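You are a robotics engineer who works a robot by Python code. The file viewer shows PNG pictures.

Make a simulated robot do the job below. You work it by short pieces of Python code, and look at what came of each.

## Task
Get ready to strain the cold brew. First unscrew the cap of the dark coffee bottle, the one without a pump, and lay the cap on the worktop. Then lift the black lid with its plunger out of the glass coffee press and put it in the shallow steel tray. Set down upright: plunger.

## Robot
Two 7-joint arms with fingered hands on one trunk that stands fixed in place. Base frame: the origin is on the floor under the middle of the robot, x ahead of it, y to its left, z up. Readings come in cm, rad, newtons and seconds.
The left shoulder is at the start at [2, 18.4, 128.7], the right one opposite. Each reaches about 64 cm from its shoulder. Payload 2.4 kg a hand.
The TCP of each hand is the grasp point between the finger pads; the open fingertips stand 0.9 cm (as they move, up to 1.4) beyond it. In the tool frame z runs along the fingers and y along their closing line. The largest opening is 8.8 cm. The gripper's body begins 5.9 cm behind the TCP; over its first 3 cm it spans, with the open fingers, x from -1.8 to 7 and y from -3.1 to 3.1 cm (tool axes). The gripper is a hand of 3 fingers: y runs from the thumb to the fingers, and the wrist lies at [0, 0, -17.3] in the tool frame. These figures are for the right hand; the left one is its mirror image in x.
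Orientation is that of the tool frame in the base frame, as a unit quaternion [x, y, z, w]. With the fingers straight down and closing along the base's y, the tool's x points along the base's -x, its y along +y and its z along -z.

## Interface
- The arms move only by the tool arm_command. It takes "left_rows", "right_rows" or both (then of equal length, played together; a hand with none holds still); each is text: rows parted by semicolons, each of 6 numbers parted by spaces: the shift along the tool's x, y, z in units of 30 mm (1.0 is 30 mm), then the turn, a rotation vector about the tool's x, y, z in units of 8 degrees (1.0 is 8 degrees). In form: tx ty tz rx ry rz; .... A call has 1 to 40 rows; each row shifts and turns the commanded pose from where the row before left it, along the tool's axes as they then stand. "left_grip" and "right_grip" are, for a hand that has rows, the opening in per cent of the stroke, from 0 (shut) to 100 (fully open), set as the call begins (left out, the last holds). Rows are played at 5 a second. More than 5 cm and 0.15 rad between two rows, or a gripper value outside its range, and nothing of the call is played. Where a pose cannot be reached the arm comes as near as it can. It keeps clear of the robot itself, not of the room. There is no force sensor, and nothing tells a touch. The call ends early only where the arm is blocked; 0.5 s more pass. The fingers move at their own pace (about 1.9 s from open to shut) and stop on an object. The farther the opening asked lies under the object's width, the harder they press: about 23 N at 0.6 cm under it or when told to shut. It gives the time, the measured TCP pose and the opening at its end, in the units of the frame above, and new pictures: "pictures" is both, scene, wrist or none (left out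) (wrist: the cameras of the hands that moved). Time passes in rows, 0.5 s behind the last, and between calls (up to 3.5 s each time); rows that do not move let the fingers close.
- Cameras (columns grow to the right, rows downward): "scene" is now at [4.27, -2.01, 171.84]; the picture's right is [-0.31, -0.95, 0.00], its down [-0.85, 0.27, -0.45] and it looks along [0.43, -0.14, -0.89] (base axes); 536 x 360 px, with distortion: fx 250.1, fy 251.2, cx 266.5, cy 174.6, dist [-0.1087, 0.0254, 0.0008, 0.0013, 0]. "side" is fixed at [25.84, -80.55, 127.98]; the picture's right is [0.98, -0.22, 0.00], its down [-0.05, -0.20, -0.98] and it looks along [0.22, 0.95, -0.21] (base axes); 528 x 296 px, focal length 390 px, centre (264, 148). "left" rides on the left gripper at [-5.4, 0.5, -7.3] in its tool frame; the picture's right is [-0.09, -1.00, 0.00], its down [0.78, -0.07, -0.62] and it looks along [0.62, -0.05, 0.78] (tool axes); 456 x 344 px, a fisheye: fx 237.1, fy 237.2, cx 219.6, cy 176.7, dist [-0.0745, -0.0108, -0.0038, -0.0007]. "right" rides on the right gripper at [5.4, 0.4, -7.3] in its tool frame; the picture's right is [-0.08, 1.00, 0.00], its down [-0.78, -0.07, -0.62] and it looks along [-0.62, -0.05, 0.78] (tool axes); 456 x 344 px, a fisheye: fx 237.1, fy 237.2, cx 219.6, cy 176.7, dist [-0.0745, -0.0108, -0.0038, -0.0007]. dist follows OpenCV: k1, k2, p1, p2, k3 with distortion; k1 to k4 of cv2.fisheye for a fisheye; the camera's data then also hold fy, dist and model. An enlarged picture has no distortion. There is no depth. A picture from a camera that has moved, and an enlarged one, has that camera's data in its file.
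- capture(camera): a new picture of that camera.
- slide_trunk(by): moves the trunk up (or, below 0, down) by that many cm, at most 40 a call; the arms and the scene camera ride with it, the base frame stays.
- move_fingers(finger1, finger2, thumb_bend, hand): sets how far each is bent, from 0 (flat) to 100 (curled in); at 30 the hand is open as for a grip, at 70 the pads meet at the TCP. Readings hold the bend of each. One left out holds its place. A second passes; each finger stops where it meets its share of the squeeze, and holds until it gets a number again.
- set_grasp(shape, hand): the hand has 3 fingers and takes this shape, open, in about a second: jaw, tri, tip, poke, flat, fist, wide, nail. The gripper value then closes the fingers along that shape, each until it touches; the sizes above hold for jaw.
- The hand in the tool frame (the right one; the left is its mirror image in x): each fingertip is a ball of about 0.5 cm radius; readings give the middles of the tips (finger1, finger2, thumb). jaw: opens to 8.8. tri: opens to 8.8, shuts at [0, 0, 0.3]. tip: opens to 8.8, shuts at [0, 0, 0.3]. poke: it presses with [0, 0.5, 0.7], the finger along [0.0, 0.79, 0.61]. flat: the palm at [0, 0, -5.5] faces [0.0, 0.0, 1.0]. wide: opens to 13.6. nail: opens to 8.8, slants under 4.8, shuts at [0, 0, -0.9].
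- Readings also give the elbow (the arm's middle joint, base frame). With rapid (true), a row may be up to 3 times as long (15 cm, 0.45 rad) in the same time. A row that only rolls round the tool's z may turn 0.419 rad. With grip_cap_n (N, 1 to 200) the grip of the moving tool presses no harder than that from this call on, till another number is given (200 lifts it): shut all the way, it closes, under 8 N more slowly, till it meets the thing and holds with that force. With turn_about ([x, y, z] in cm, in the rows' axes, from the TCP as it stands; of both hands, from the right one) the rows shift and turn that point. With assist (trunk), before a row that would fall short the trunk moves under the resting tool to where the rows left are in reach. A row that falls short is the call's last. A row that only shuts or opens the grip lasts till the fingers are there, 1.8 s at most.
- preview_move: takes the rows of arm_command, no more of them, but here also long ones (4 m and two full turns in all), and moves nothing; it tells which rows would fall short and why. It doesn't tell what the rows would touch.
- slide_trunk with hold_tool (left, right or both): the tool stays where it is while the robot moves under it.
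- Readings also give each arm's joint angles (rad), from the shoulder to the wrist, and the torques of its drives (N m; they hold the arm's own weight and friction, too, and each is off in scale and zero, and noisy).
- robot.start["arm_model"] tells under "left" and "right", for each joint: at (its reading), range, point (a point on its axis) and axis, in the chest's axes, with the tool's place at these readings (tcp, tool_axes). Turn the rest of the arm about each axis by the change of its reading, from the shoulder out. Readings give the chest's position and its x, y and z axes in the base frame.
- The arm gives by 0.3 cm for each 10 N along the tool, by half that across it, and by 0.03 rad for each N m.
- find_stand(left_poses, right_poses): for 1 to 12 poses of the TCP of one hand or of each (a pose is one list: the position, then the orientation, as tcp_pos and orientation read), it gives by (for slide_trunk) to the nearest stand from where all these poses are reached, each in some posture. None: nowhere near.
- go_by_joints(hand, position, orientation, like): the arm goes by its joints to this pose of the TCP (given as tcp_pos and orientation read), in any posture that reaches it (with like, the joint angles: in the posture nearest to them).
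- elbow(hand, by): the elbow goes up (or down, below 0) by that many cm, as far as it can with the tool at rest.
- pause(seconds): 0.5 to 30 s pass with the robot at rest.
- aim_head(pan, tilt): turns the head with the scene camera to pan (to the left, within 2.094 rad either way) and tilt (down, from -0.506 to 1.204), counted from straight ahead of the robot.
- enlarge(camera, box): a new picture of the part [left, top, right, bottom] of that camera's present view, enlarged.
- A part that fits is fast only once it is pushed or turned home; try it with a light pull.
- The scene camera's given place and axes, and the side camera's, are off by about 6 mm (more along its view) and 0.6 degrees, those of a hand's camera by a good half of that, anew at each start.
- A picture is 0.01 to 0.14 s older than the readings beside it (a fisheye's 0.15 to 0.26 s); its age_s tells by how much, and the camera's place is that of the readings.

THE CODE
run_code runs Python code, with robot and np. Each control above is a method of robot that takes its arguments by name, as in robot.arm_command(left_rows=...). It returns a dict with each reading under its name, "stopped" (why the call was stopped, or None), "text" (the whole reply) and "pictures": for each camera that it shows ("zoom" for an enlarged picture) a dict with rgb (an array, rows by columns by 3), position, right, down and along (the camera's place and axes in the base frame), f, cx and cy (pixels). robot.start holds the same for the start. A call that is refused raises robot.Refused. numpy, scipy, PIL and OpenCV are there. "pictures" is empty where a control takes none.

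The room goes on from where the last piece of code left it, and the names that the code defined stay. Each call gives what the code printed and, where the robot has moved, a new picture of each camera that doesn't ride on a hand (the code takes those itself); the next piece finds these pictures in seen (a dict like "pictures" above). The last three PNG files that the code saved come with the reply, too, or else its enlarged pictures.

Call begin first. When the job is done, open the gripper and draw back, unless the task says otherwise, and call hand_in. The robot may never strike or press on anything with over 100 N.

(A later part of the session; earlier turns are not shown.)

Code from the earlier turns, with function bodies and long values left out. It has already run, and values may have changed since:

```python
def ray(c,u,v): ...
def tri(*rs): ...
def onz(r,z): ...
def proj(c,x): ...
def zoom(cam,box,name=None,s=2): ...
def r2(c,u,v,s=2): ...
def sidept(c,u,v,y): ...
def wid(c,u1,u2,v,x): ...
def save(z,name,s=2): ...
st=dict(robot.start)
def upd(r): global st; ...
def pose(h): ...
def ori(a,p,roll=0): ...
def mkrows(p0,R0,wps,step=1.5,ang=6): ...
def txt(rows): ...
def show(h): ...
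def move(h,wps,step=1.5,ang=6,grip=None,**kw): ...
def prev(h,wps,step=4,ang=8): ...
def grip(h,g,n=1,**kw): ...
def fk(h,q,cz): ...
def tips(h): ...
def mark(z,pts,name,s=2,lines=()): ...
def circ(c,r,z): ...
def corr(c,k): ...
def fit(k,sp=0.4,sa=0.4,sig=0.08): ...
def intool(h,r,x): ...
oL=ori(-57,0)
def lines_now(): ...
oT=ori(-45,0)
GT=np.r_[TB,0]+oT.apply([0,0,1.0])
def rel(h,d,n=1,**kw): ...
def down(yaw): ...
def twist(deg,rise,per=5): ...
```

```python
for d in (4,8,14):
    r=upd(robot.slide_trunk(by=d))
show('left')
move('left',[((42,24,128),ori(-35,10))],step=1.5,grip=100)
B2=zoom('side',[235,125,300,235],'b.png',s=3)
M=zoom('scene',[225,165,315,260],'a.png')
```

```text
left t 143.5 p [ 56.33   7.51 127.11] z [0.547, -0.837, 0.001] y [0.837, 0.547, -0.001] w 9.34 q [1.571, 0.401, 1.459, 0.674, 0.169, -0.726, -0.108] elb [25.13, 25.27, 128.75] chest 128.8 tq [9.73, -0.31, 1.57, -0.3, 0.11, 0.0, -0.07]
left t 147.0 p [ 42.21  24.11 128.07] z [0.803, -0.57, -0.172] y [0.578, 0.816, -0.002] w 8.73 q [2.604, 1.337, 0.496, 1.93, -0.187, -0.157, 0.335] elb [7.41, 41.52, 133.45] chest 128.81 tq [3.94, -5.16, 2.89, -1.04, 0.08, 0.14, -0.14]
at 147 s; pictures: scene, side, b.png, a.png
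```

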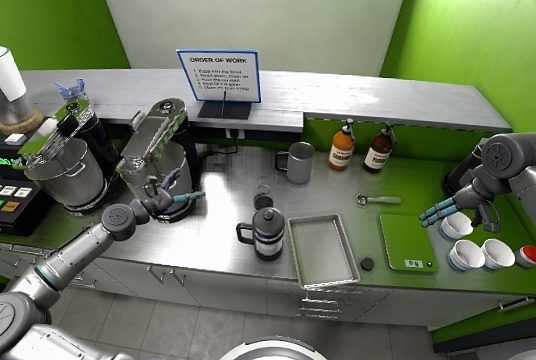

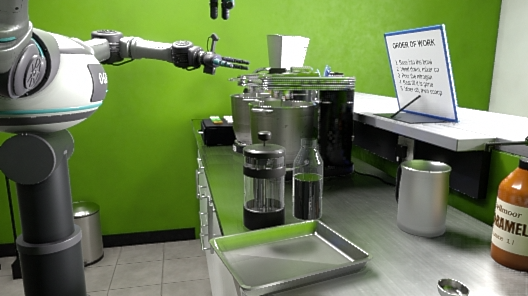

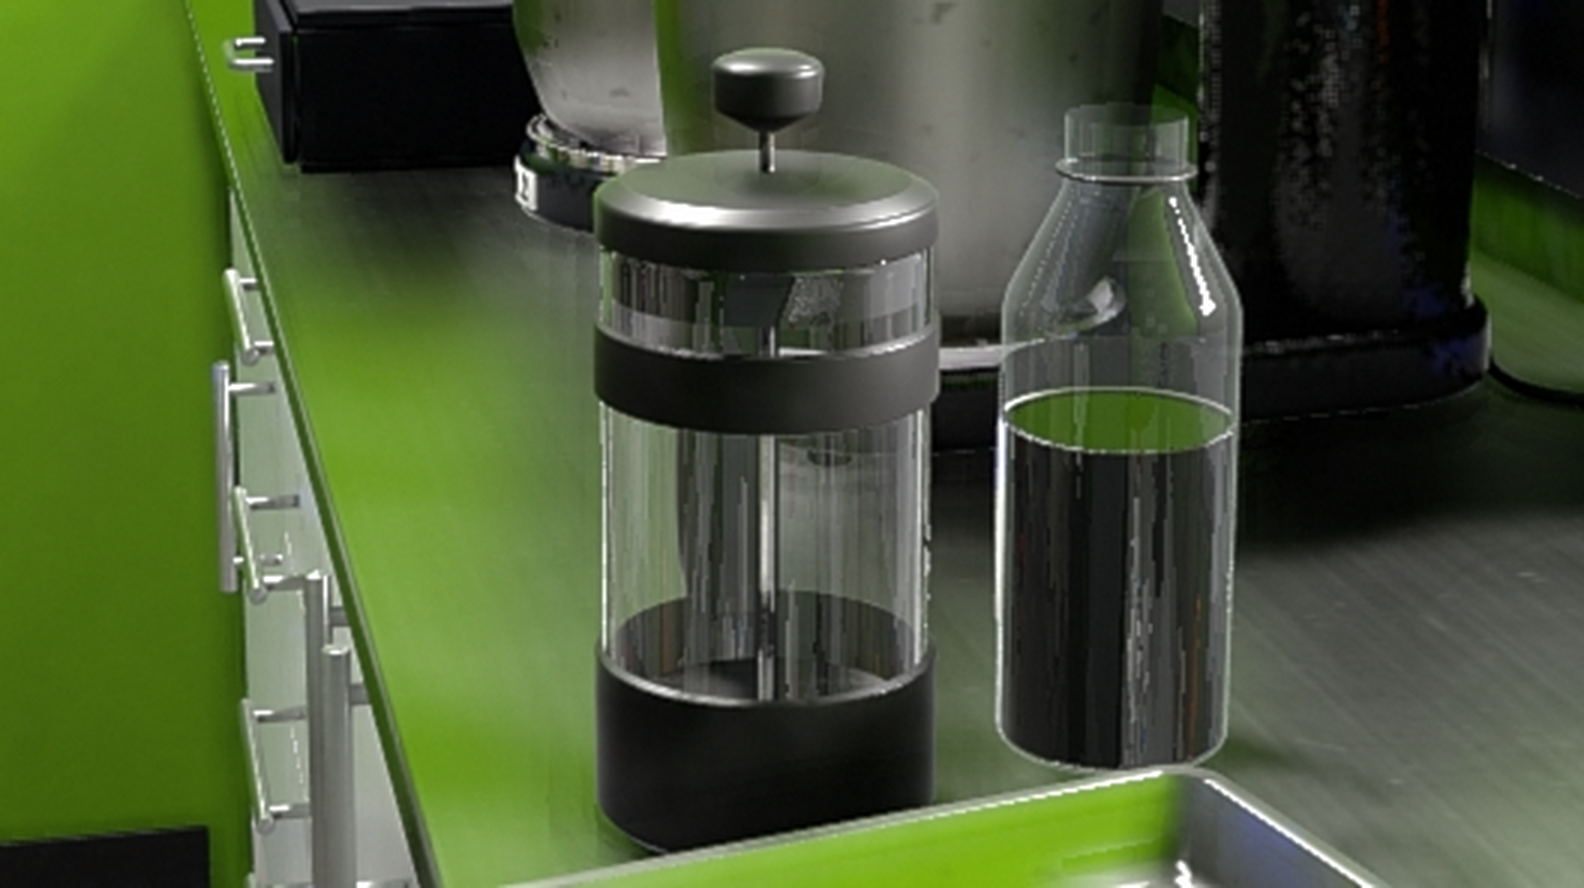

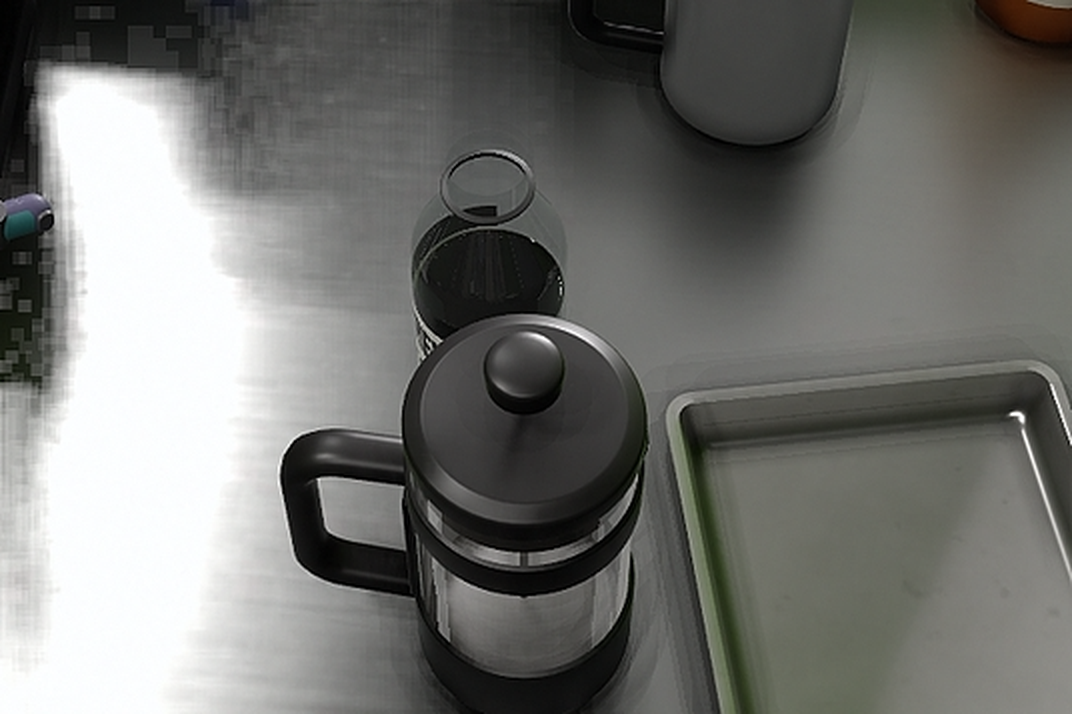

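```python
m,b=corr(M,'scene'),corr(B2,'side')
print('knob',tri(r2(m,525,373),r2(b,768,88,3)),'ring',tri(r2(m,488,187),r2(b,1126,169,3)))
KN=np.array([44.98,5.02,112.55])
oK=ori(27,70)
TK=KN-oK.apply([0,-0.1,0.3])
print(TK)
prev('right',[((38,-12,126),ori(15,80)),(TK+[0,0,7],oK),(TK,oK)])
move('right',[((38,-12,126),ori(15,80)),(TK+[0,0,8],oK),(TK+[0,0,3.5],oK)],step=1.3,grip=62)
R1=zoom('right',[100,60,380,340]); mark(R1,tips('right'),'a.png',lines=[circ(KN,1.56,113.1)])
B2=zoom('side',[225,100,305,165]); mark(corr(B2,'side'),tips('right'),'b.png',lines=[circ(KN,1.56,113.1),circ(KN,1.56,112.1)])
M=zoom('scene',[235,165,305,235]); mark(corr(M,'scene'),tips('right'),'c.png',lines=[circ(KN,1.56,113.1)])
```

```text
knob (array([ 44.9 ,   4.84, 112.56]), [0.03823628799293117, 0.038236287992913696]) ring (array([ 56.46,   7.59, 109.14]), [0.0036024579968482635, 0.0036024579968484825])
[ 44.84   5.06 112.83]
13 every row is in reach
right fingertips at the last pose, as now bent (base frame): [[41.9, 9.2, 112.1], [43.2, 9.9, 112.6], [47.0, 0.7, 112.6]]
right t 154.6 p [ 44.82   5.22 116.18] z [0.297, 0.146, -0.944] y [-0.453, 0.892, -0.004] w 5.51 q [2.033, -0.201, 0.787, 0.96, -0.791, -0.93, -1.168] elb [23.51, -11.86, 138.06] chest 128.99 tq [5.81, 2.49, 1.04, -1.3, -0.06, 0.18, 0.01]
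at 155 s; pictures: scene, side, a.png, b.png, c.png
```

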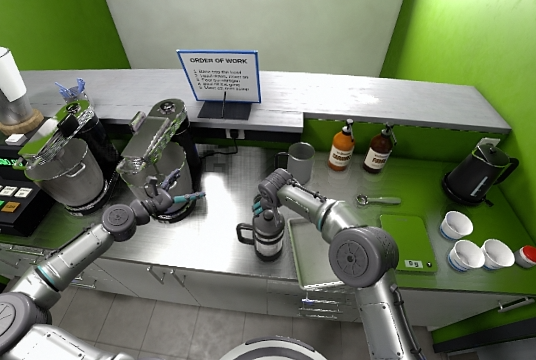

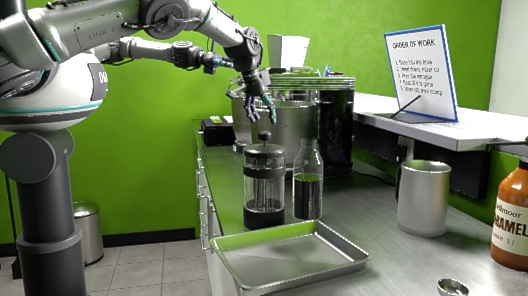

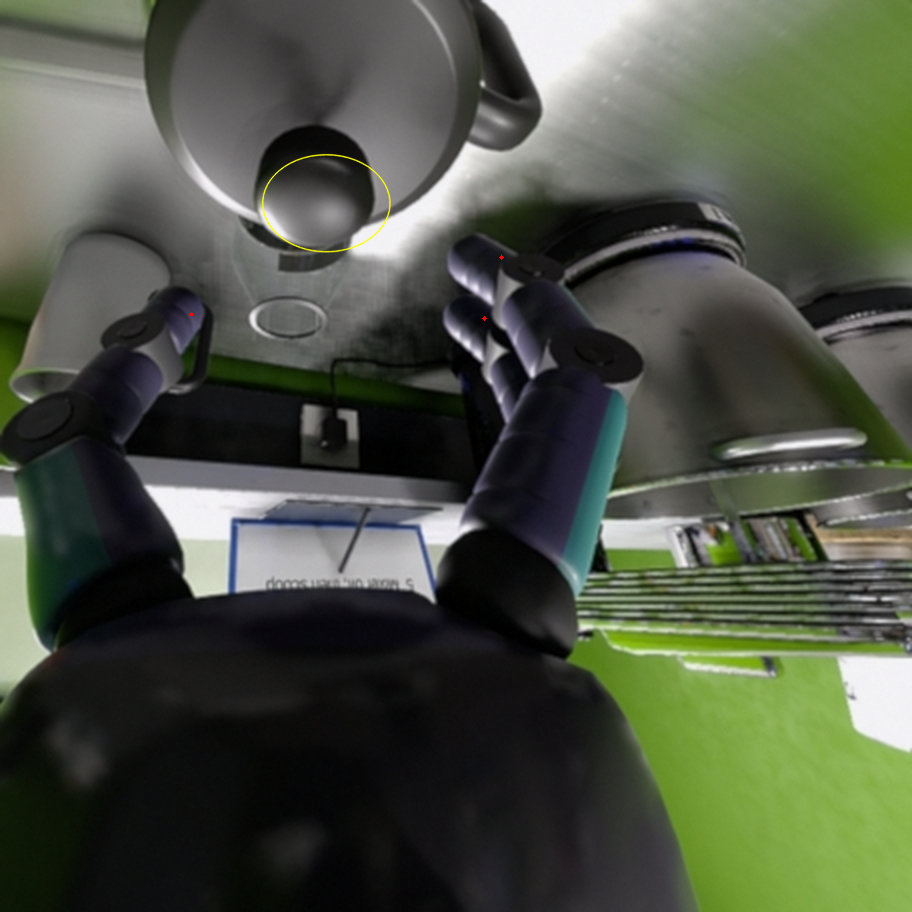

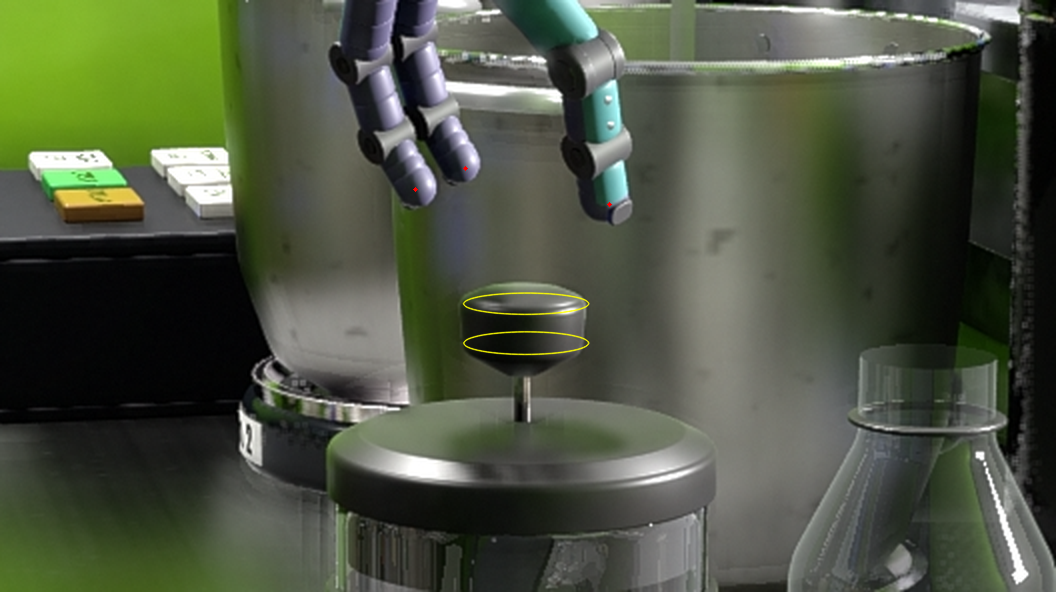

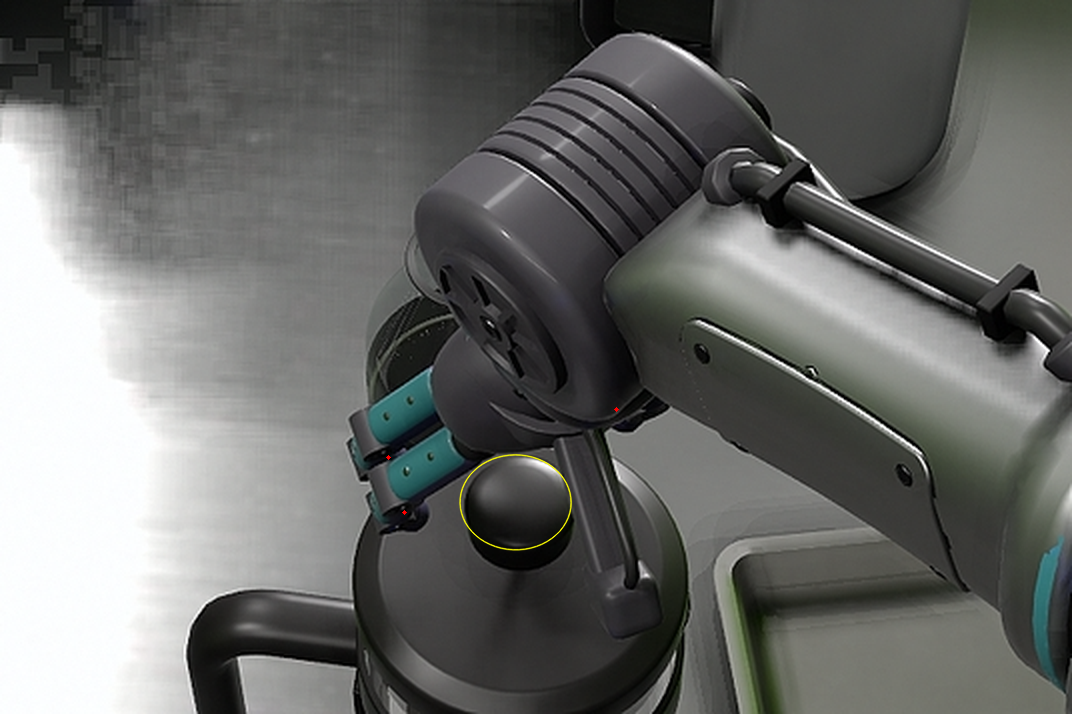

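```python
KN=np.array([44.9,4.92,112.5]); TK=KN-oK.apply([0,-0.1,0.3])
move('right',[(TK,oK)],step=0.6)
grip('right',42); grip('right',0,n=8); print(st['right_fingertips'])
B2=zoom('side',[235,115,295,160],'a.png')
rel('right',[0,0,1.5],n=6); print(st['right_fingertips'])
B3=zoom('side',[235,115,300,235],'b.png')
R1=zoom('right',[100,20,380,300],'c.png')
```

```text
right t 156.2 p [ 44.65   5.02 112.92] z [0.309, 0.156, -0.938] y [-0.451, 0.893, 0.001] w 5.51 q [1.986, -0.199, 0.737, 1.021, -0.82, -0.815, -1.126] elb [24.05, -11.99, 136.65] chest 128.99 tq [5.47, 1.26, 1.14, -1.66, 0.0, 0.08, -0.06]
right t 157.7 p [ 44.65   5.03 112.93] z [0.309, 0.156, -0.938] y [-0.451, 0.893, 0.001] w 3.69 q [1.986, -0.199, 0.737, 1.019, -0.82, -0.815, -1.126] elb [24.05, -11.99, 136.65] chest 128.99 tq [5.83, 1.73, 1.1, -1.42, -0.02, 0.13, 0.0]
right t 159.8 p [ 44.66   5.03 112.9 ] z [0.307, 0.156, -0.939] y [-0.451, 0.893, 0.001] w 2.48 q [1.986, -0.199, 0.737, 1.019, -0.82, -0.817, -1.127] elb [24.05, -11.99, 136.65] chest 128.99 tq [6.18, 1.75, 1.2, -1.63, -0.08, 0.25, -0.03]
[[0.73, 1.73, 0.3], [-0.81, 1.78, 0.34], [-0.03, -1.55, 0.18]]
right t 161.3 p [ 44.81   4.88 114.42] z [0.307, 0.156, -0.939] y [-0.451, 0.893, 0.001] w 2.47 q [2.016, -0.19, 0.754, 1.014, -0.805, -0.852, -1.143] elb [23.57, -12.31, 137.02] chest 128.99 tq [6.28, 2.31, 1.35, -1.89, -0.08, 0.21, -0.05]
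[[0.73, 1.73, 0.3], [-0.81, 1.78, 0.34], [-0.03, -1.55, 0.18]]
at 161 s; pictures: scene, side, a.png, b.png, c.png
```

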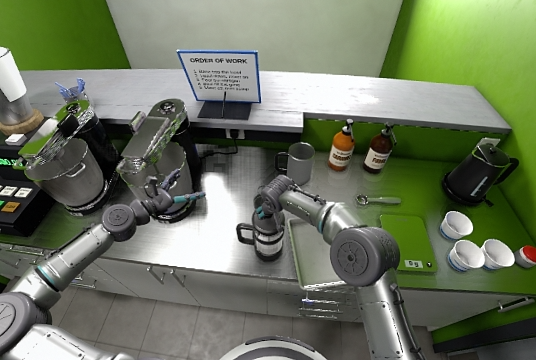

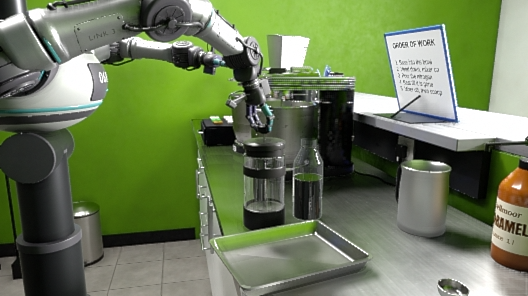

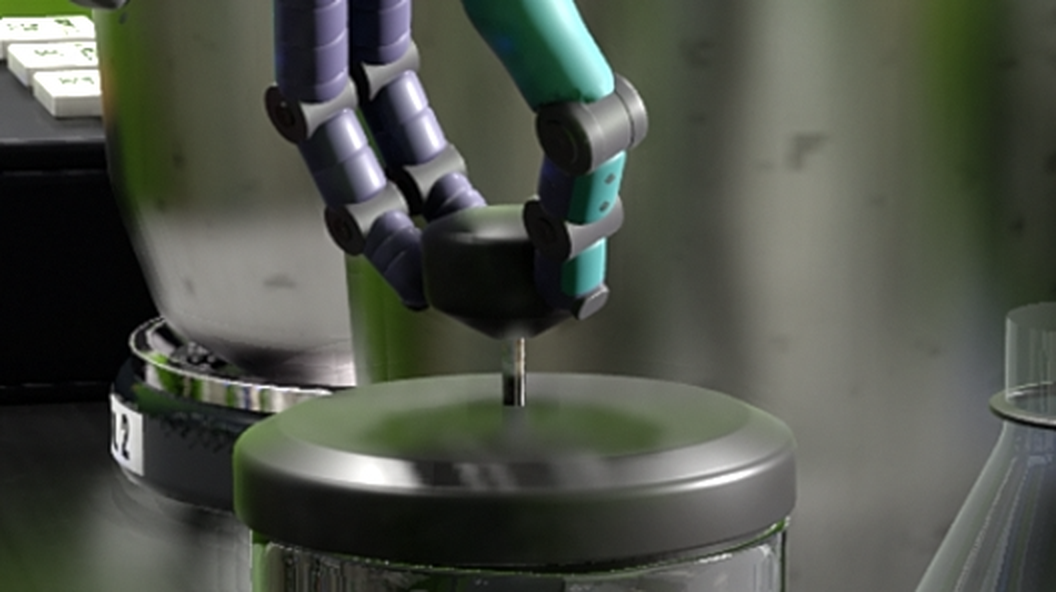

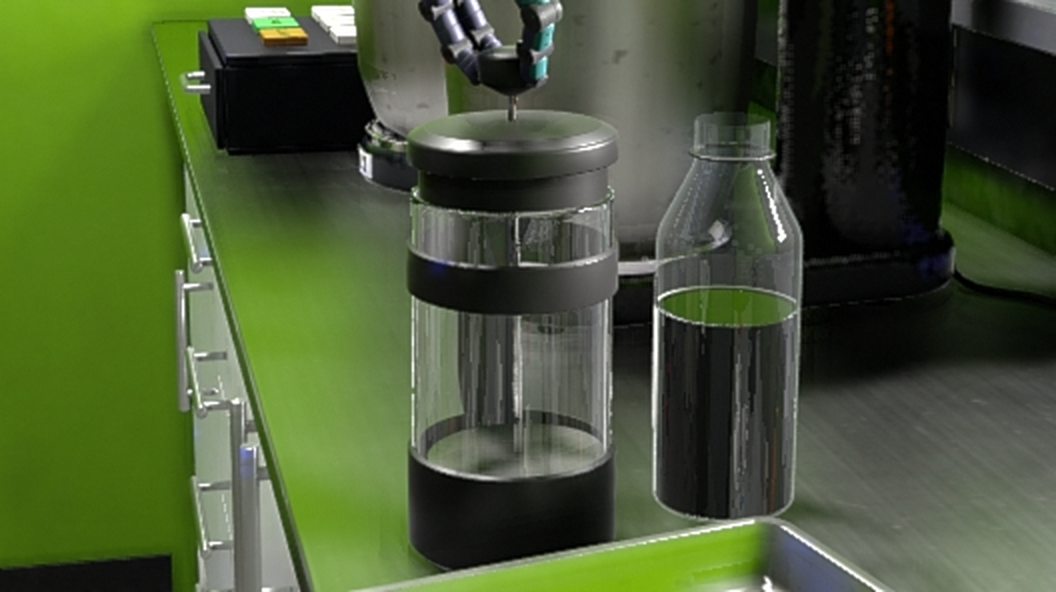

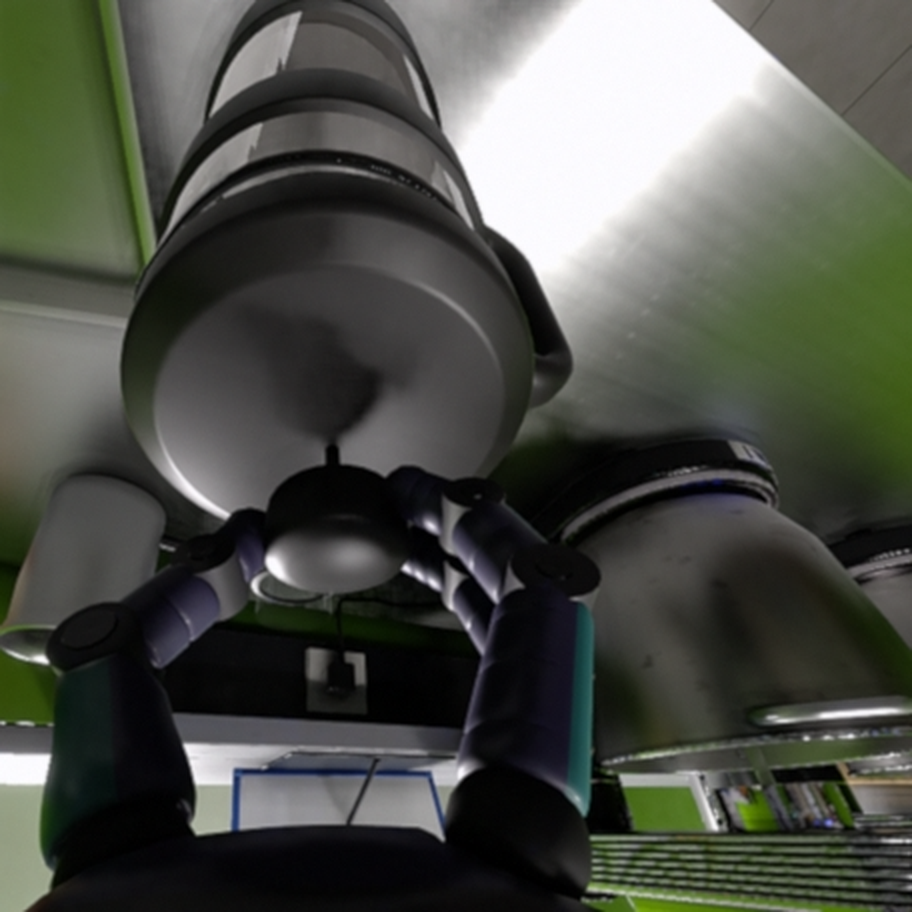

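```python
rel('right',[-0.08,0.12,1.0],n=4)
r=upd(robot.slide_trunk(by=4)); show('right')
B3=zoom('side',[235,95,300,235],'a.png')
r=upd(robot.slide_trunk(by=4)); show('right'); print(st['right_fingertips'])
B3=zoom('side',[235,85,300,235],'b.png')
```

```text
right t 162.4 p [ 44.66   5.07 115.37] z [0.309, 0.156, -0.938] y [-0.451, 0.893, 0.001] w 2.47 q [2.039, -0.192, 0.766, 1.014, -0.794, -0.873, -1.145] elb [23.32, -11.97, 137.74] chest 128.99 tq [6.43, 1.61, 1.32, -1.84, -0.02, 0.2, 0.02]
right t 163.5 p [ 44.63   5.1  119.37] z [0.307, 0.156, -0.939] y [-0.451, 0.893, 0.001] w 2.47 q [2.014, -0.175, 0.808, 1.012, -0.859, -0.888, -1.119] elb [23.86, -12.57, 141.54] chest 133.16 tq [6.56, 2.49, 1.49, -1.73, 0.01, 0.15, -0.08]
right t 164.6 p [ 44.76   5.   123.43] z [0.309, 0.156, -0.938] y [-0.451, 0.893, 0.001] w 2.47 q [2.025, -0.175, 0.806, 1.014, -0.846, -0.894, -1.126] elb [23.67, -12.44, 145.3] chest 136.66 tq [6.26, 2.16, 1.62, -1.91, 0.0, 0.12, -0.06]
[[0.86, 1.54, 0.26], [-0.81, 1.78, 0.34], [-0.03, -1.55, 0.18]]
at 165 s; pictures: scene, side, a.png, b.png
```

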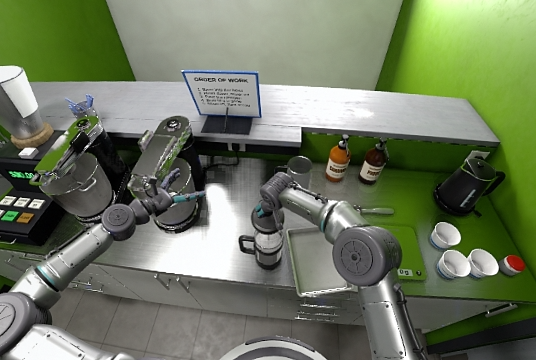

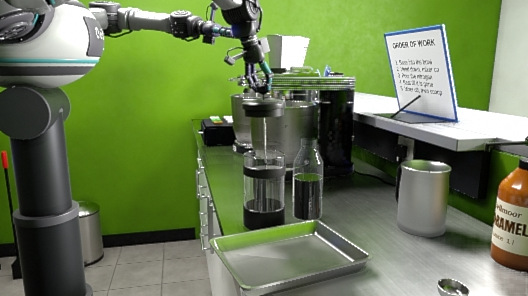

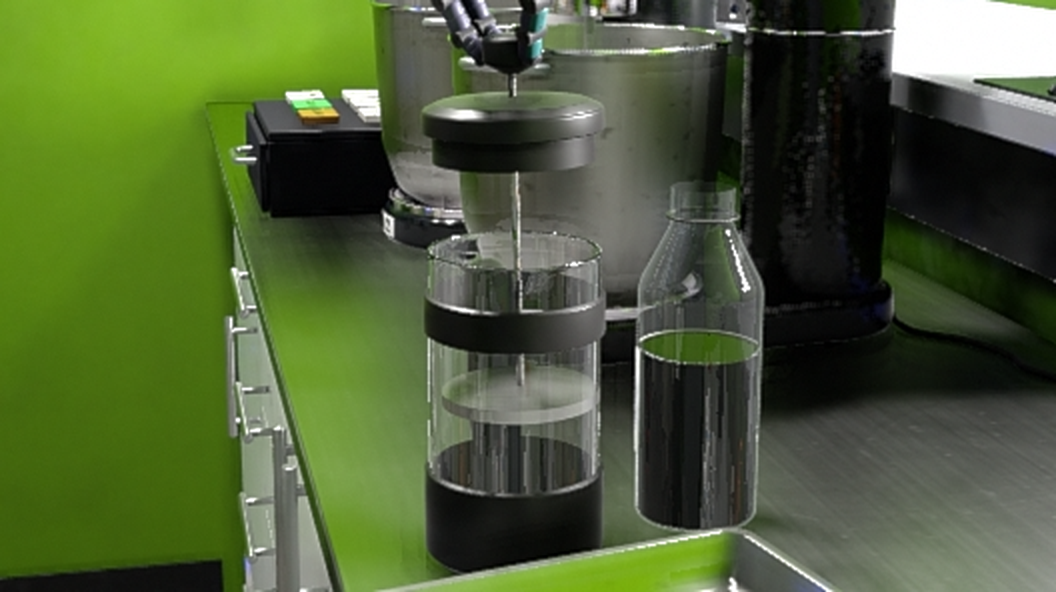

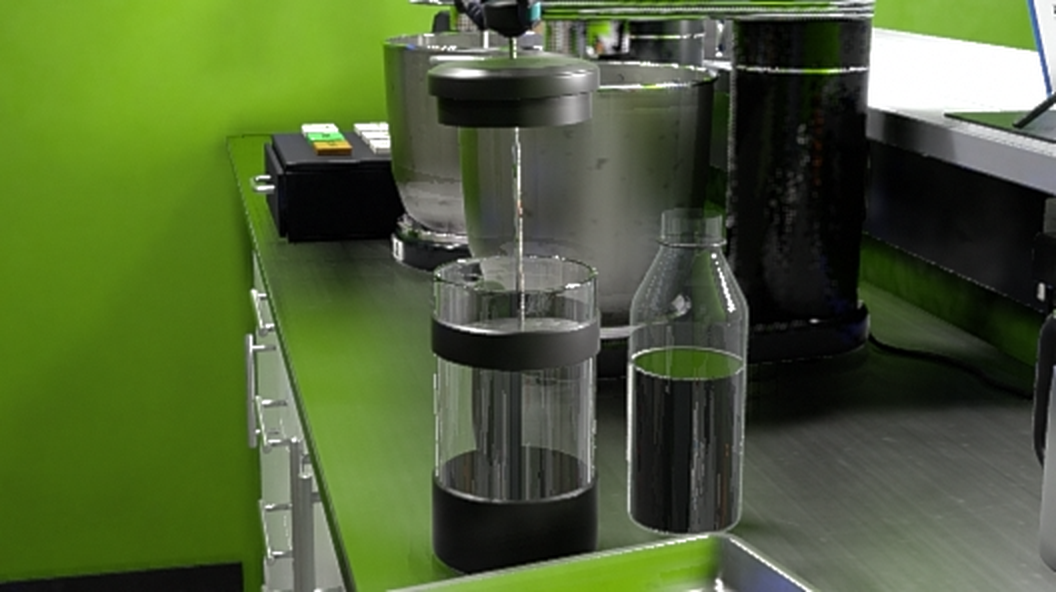

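```python
p,Rr=pose('right')
oK2=ori(27,72)
move('right',[(p+[0,0,0.5],oK2)],step=0.2,ang=0.5)
rel('right',[0,0,2.2],n=6); print(st['right_fingertips'])
B3=zoom('side',[235,65,300,185],'a.png')
M=zoom('scene',[235,190,305,275],'b.png')
R1=zoom('right',[100,20,380,300],'c.png')
```

```text
right t 165.8 p [ 44.53   4.97 123.87] z [0.276, 0.146, -0.95] y [-0.457, 0.889, 0.004] w 2.45 q [2.011, -0.182, 0.827, 0.951, -0.822, -0.965, -1.176] elb [23.77, -12.36, 145.35] chest 136.66 tq [6.0, 1.91, 1.28, -1.81, -0.01, 0.17, -0.04]
right t 167.5 p [ 44.61   5.06 126.03] z [0.276, 0.146, -0.95] y [-0.457, 0.889, 0.004] w 2.45 q [2.049, -0.183, 0.85, 0.916, -0.796, -1.028, -1.203] elb [23.41, -12.29, 145.67] chest 136.66 tq [6.08, 1.83, 1.3, -1.65, -0.06, 0.24, 0.02]
[[0.86, 1.54, 0.26], [-0.81, 1.78, 0.34], [-0.03, -1.72, 0.19]]
at 167 s; pictures: scene, side, a.png, b.png, c.png
```

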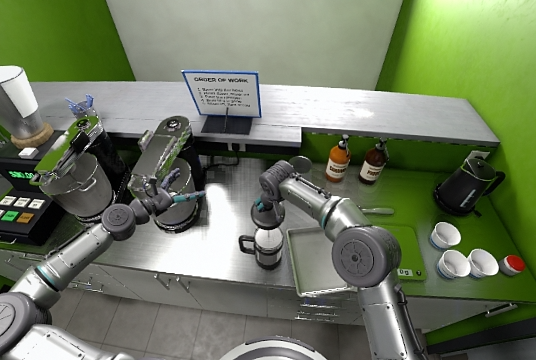

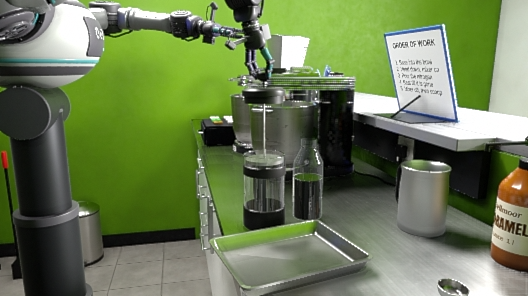

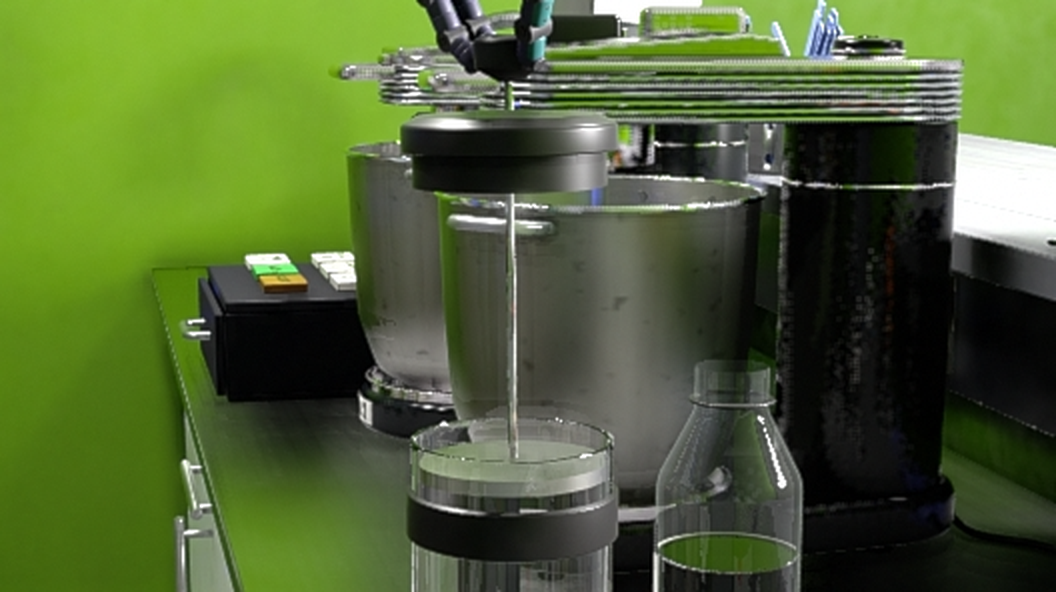

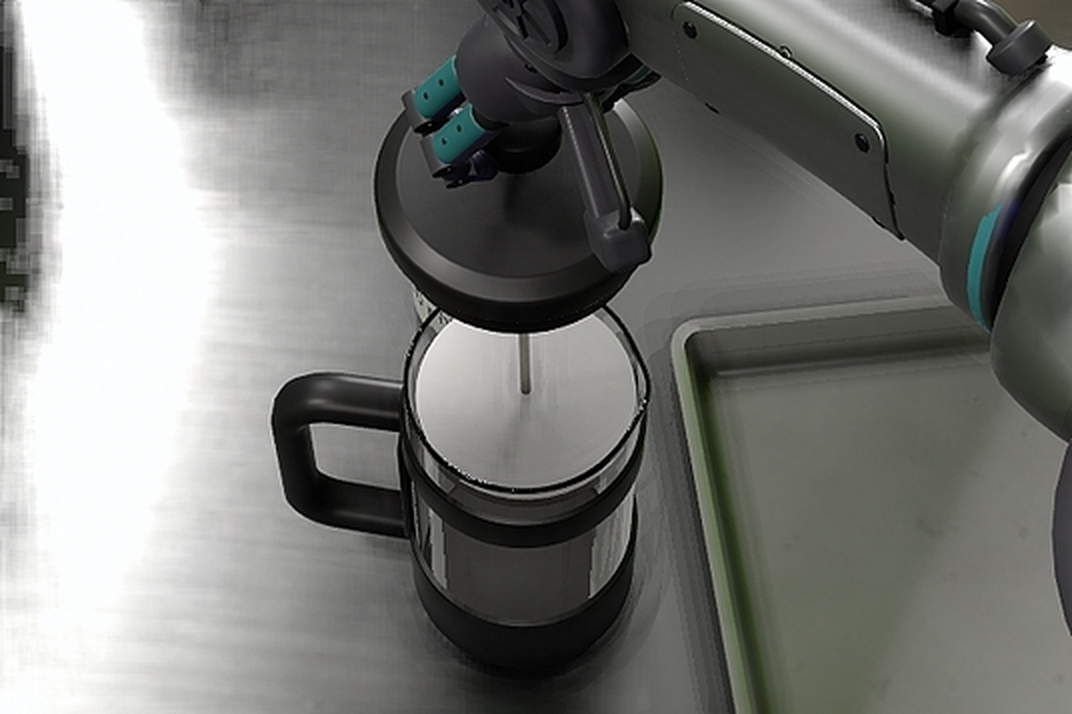

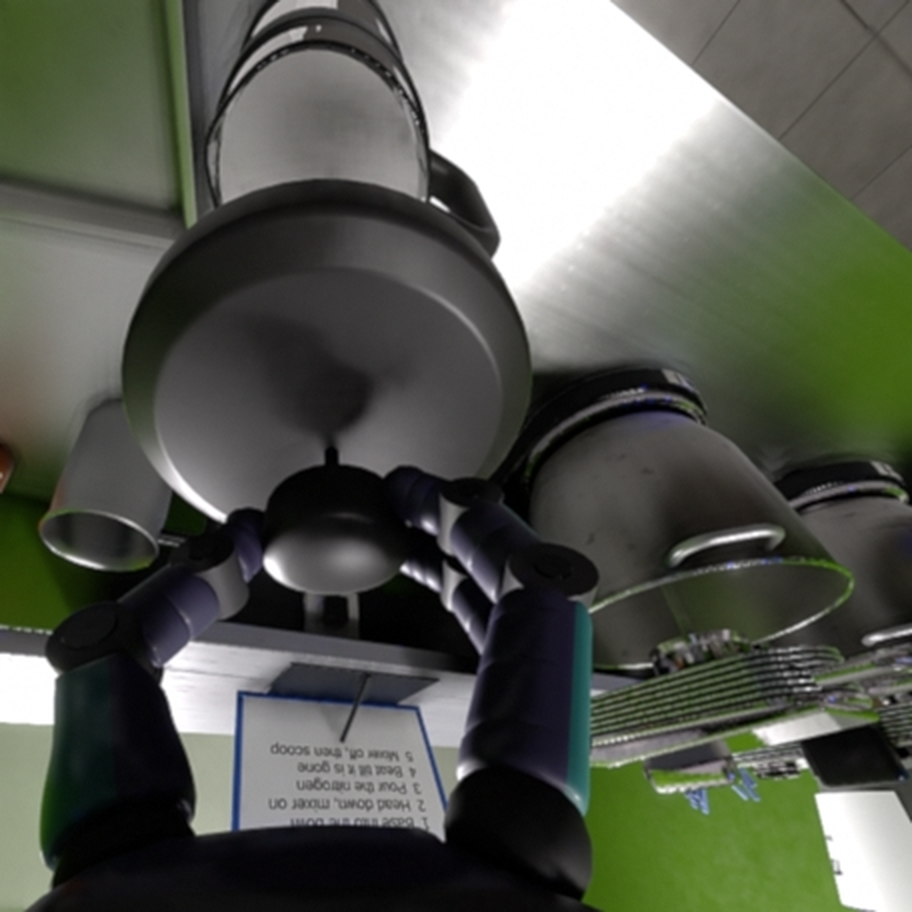

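```python
rel('right',[0,0,3],n=10)
rel('right',[0,0,3],n=6); print(st['right_fingertips'])
B3=zoom('side',[235,45,300,175],'a.png')
```

```text
right t 169.8 p [ 44.67   4.96 129.08] z [0.276, 0.146, -0.95] y [-0.457, 0.889, 0.004] w 2.45 q [2.094, -0.188, 0.878, 0.86, -0.763, -1.114, -1.236] elb [22.79, -12.16, 147.02] chest 136.66 tq [6.35, 2.62, 1.16, -1.54, -0.04, 0.28, 0.02]
right t 171.3 p [ 44.6    5.04 132.1 ] z [0.276, 0.146, -0.95] y [-0.457, 0.889, 0.004] w 2.45 q [2.119, -0.215, 0.904, 0.742, -0.73, -1.223, -1.288] elb [22.27, -11.59, 147.52] chest 136.66 tq [6.48, 2.74, 1.0, -1.69, -0.03, 0.35, 0.05]
[[0.76, 1.49, 0.26], [-0.8, 1.67, 0.16], [-0.05, -1.78, 0.29]]
at 171 s; pictures: scene, side, a.png
```

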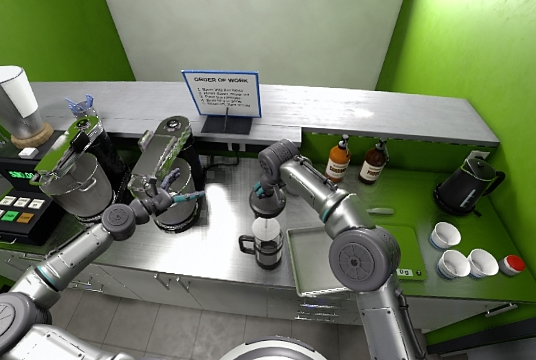

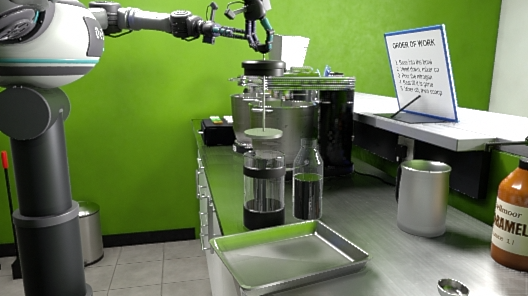

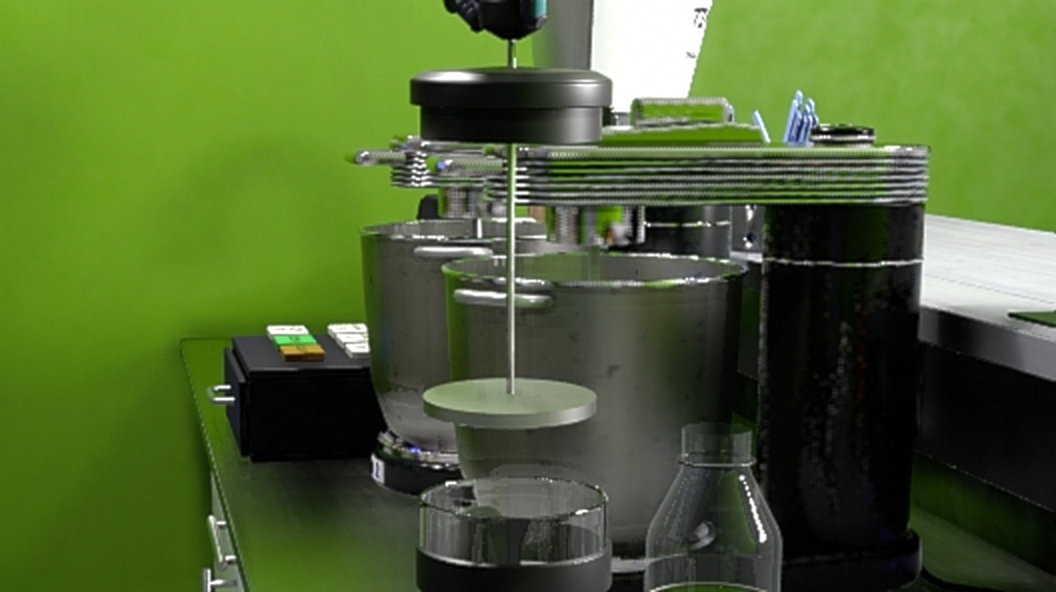

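```python
b=corr(B3,'side'); db=sidept(b,510,409,5.0); print('disc bottom',db,'offset',pose('right')[0][2]-db[2])
oK3=ori(20,72)
move('right',[((45.0,-13.4,131.5),oK3)],step=0.8,ang=2)
r=upd(robot.slide_trunk(by=-8)); show('right')
move('right',[((45.0,-13.4,113.3),oK3)],step=0.8)
print(st['right_fingertips'])
B3=zoom('side',[215,125,345,285],'a.png')
M=zoom('scene',[275,170,385,295],'b.png')
```

```text
disc bottom [ 44.68   5.   112.77] offset 19.330959500461404
right t 176.5 p [ 44.98 -13.47 131.51] z [0.289, 0.104, -0.952] y [-0.347, 0.938, -0.003] w 2.45 q [2.3, 0.37, 0.749, 1.312, -0.853, -1.054, -1.332] elb [20.39, -25.46, 151.09] chest 137.04 tq [6.0, -0.12, 1.75, -1.53, -0.02, 0.16, -0.03]
right t 178.1 p [ 45.21 -13.47 123.6 ] z [0.291, 0.102, -0.951] y [-0.346, 0.938, -0.005] w 2.45 q [2.295, 0.37, 0.75, 1.312, -0.857, -1.052, -1.33] elb [20.56, -25.73, 142.87] chest 129.1 tq [5.4, 0.33, 1.66, -1.28, -0.09, 0.38, 0.03]
right t 181.0 p [ 44.89 -13.35 113.23] z [0.288, 0.109, -0.952] y [-0.343, 0.939, 0.004] w 2.43 q [2.133, 0.354, 0.621, 1.45, -0.97, -0.73, -1.218] elb [22.7, -25.47, 139.72] chest 129.09 tq [6.0, -0.38, 1.57, -1.11, -0.04, 0.28, 0.01]
[[0.76, 1.51, 0.37], [-0.75, 1.65, 0.29], [0.0, -1.78, 0.18]]
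at 181 s; pictures: scene, side, a.png, b.png
```

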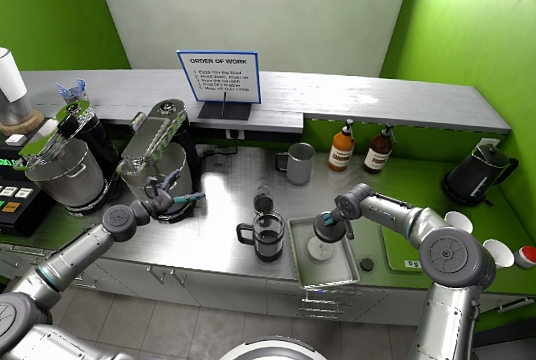

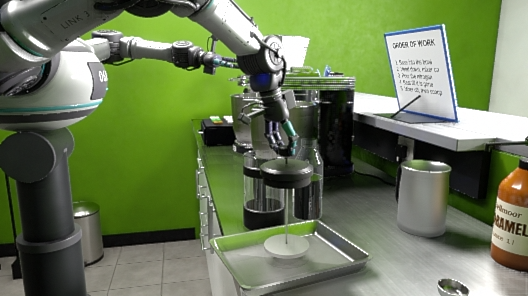

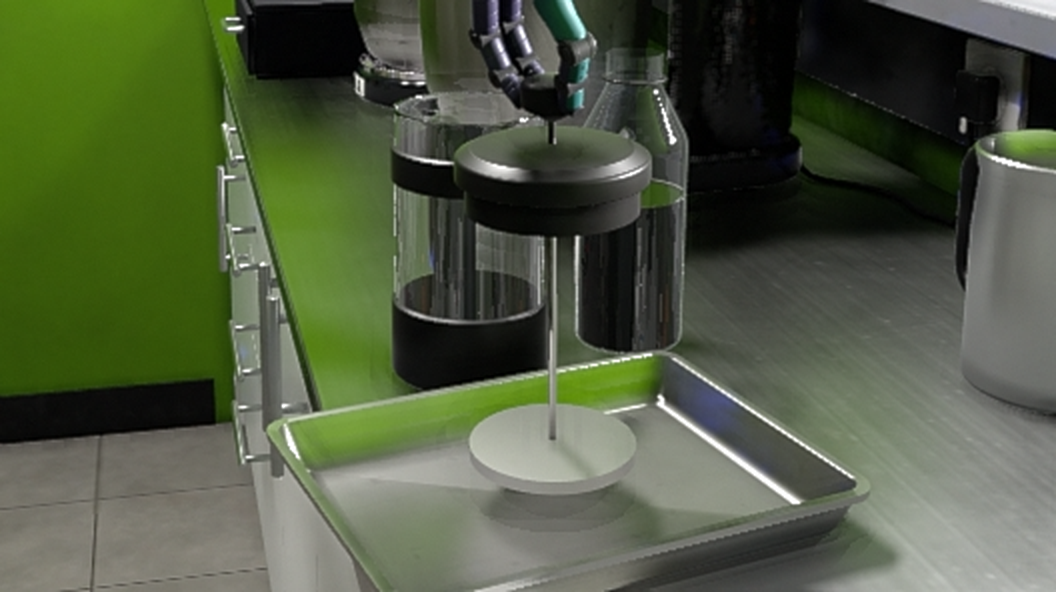

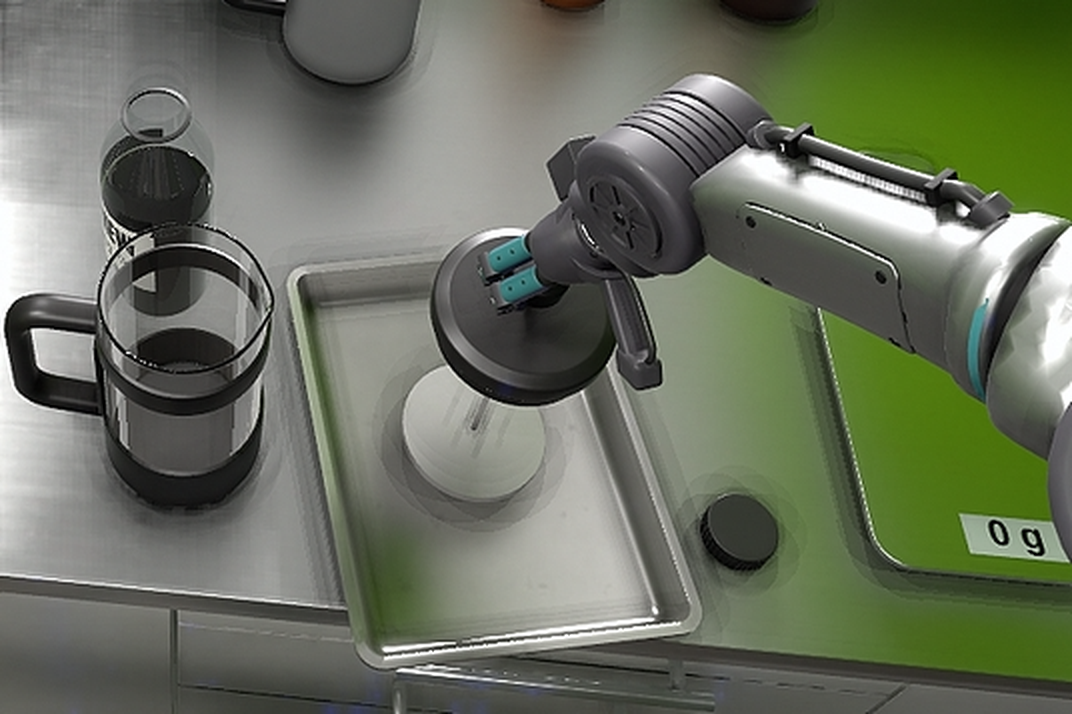

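```python
m,b=corr(M,'scene'),corr(B3,'side')
D,e=tri(r2(m,474,429),r2(b,552,439)); print('disc top',D,e)
p,Rr=pose('right'); K=p+Rr.apply([0,-0.1,0.3]); print('knob',K,'lean deg',np.degrees((D-K)[:2]/(K[2]-D[2])))
print('lid',tri(r2(m,525,309),r2(b,552,160)))
rel('right',[0,0,-(D[2]-0.65-91.43-0.7)],n=5)
for i in range(7):
    rel('right',[0,0,-0.2])
    if st['right_joint torques'][0]<5.0: break
B4=zoom('side',[235,130,335,285],'a.png')
B5=zoom('side',[255,235,320,275],'b.png')
```

```text
disc top [ 45.26 -13.16  94.62] [0.06508499330831857, 0.06508499330833412]
knob [ 45.01 -13.41 112.94] lean deg [0.78 0.79]
lid (array([ 45.01, -13.4 , 109.72]), [0.04732909508121898, 0.047329095081223606])
right t 182.3 p [ 44.79 -13.37 111.3 ] z [0.287, 0.111, -0.951] y [-0.346, 0.938, 0.005] w 2.43 q [2.093, 0.34, 0.6, 1.449, -0.988, -0.679, -1.204] elb [22.98, -25.07, 138.75] chest 129.09 tq [6.02, -0.33, 1.6, -1.4, -0.07, 0.25, 0.0]
right t 182.9 p [ 44.76 -13.42 111.21] z [0.288, 0.109, -0.952] y [-0.343, 0.939, 0.004] w 2.43 q [2.087, 0.339, 0.599, 1.447, -0.99, -0.674, -1.203] elb [23.19, -25.06, 138.47] chest 129.09 tq [5.79, -0.43, 1.88, -1.4, -0.01, 0.22, -0.04]
right t 183.4 p [ 44.75 -13.38 111.01] z [0.289, 0.109, -0.951] y [-0.343, 0.939, 0.003] w 2.44 q [2.087, 0.339, 0.595, 1.45, -0.991, -0.667, -1.197] elb [23.19, -25.06, 138.47] chest 129.1 tq [5.31, -0.31, 1.08, -0.75, -0.04, 0.0, 0.01]
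right t 183.7 p [ 44.8  -13.42 110.97] z [0.291, 0.112, -0.95] y [-0.346, 0.938, 0.005] w 2.44 q [2.084, 0.339, 0.595, 1.449, -0.991, -0.667, -1.201] elb [23.12, -24.79, 138.61] chest 129.1 tq [4.0, -0.05, 0.46, -0.12, -0.11, -0.28, 0.01]
at 184 s; pictures: scene, side, a.png, b.png
```

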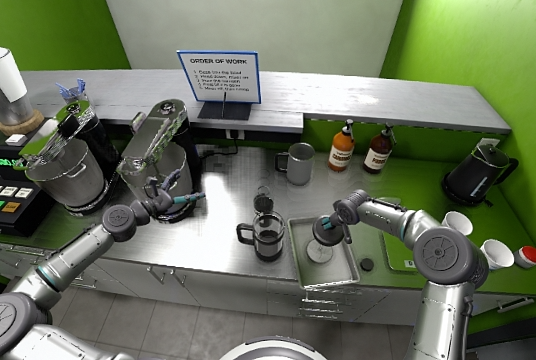

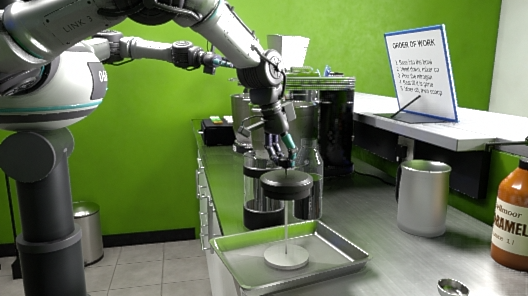

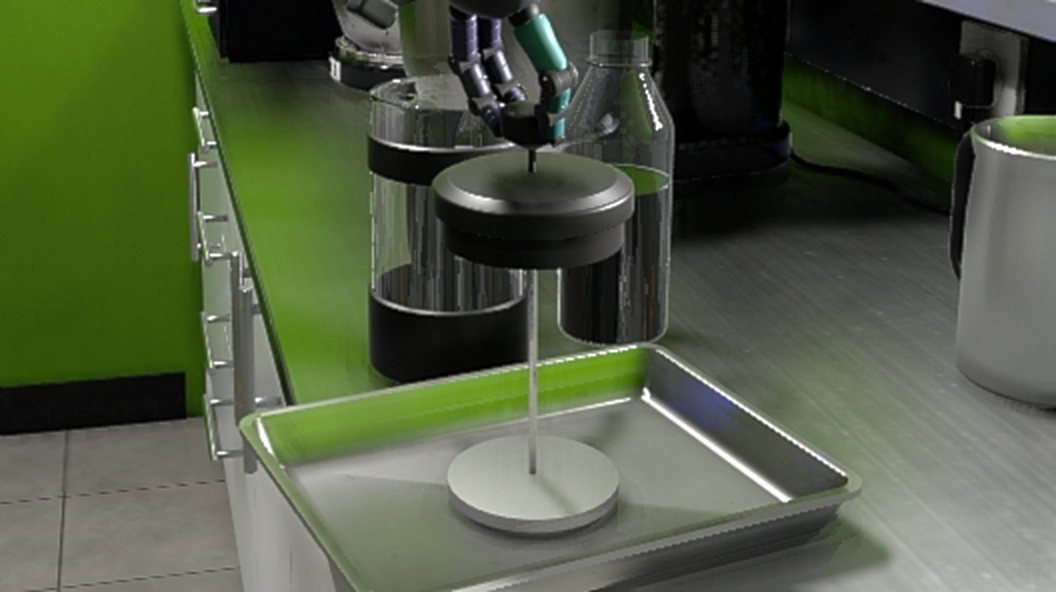

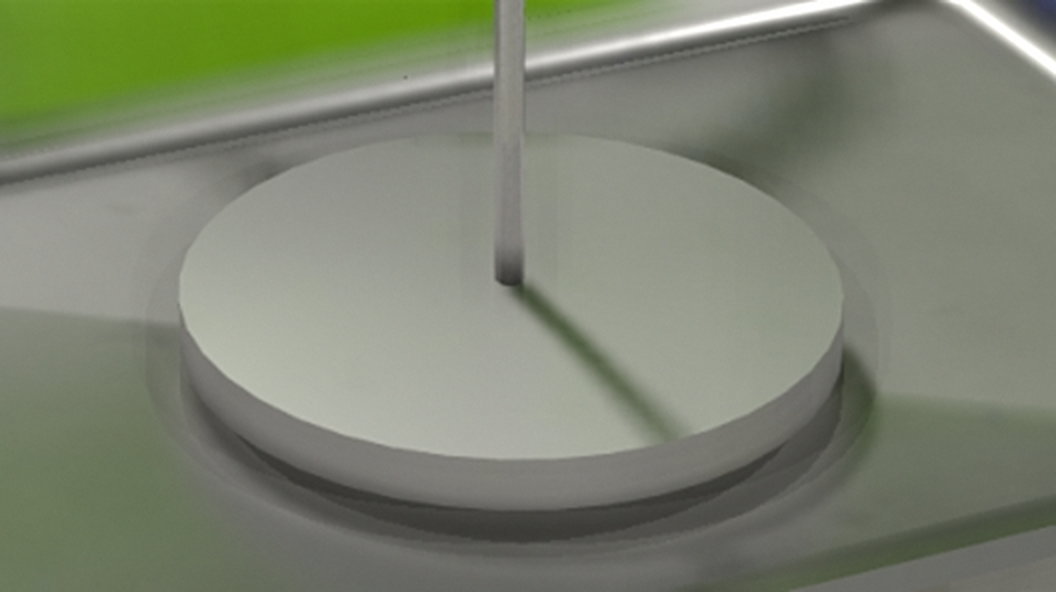

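```python
grip('right',45,n=6); print(st['right_fingertips'])
r=upd(robot.pause(seconds=1.5))
R1=zoom('right',[100,20,380,300],'c.png')
B4=zoom('side',[235,130,335,285],'a.png')
B5=zoom('side',[255,235,320,275],'b.png')
```

```text
right t 186.1 p [ 44.89 -13.39 110.8 ] z [0.288, 0.109, -0.952] y [-0.342, 0.94, 0.004] w 3.98 q [2.079, 0.337, 0.593, 1.445, -0.993, -0.663, -1.199] elb [23.23, -24.97, 138.41] chest 129.09 tq [5.73, -0.02, 1.48, -1.05, -0.01, 0.15, -0.03]
[[0.77, 2.53, 0.45], [-0.81, 2.47, 0.3], [0.0, -2.65, 0.2]]
at 188 s; pictures: scene, side, c.png, a.png, b.png
```

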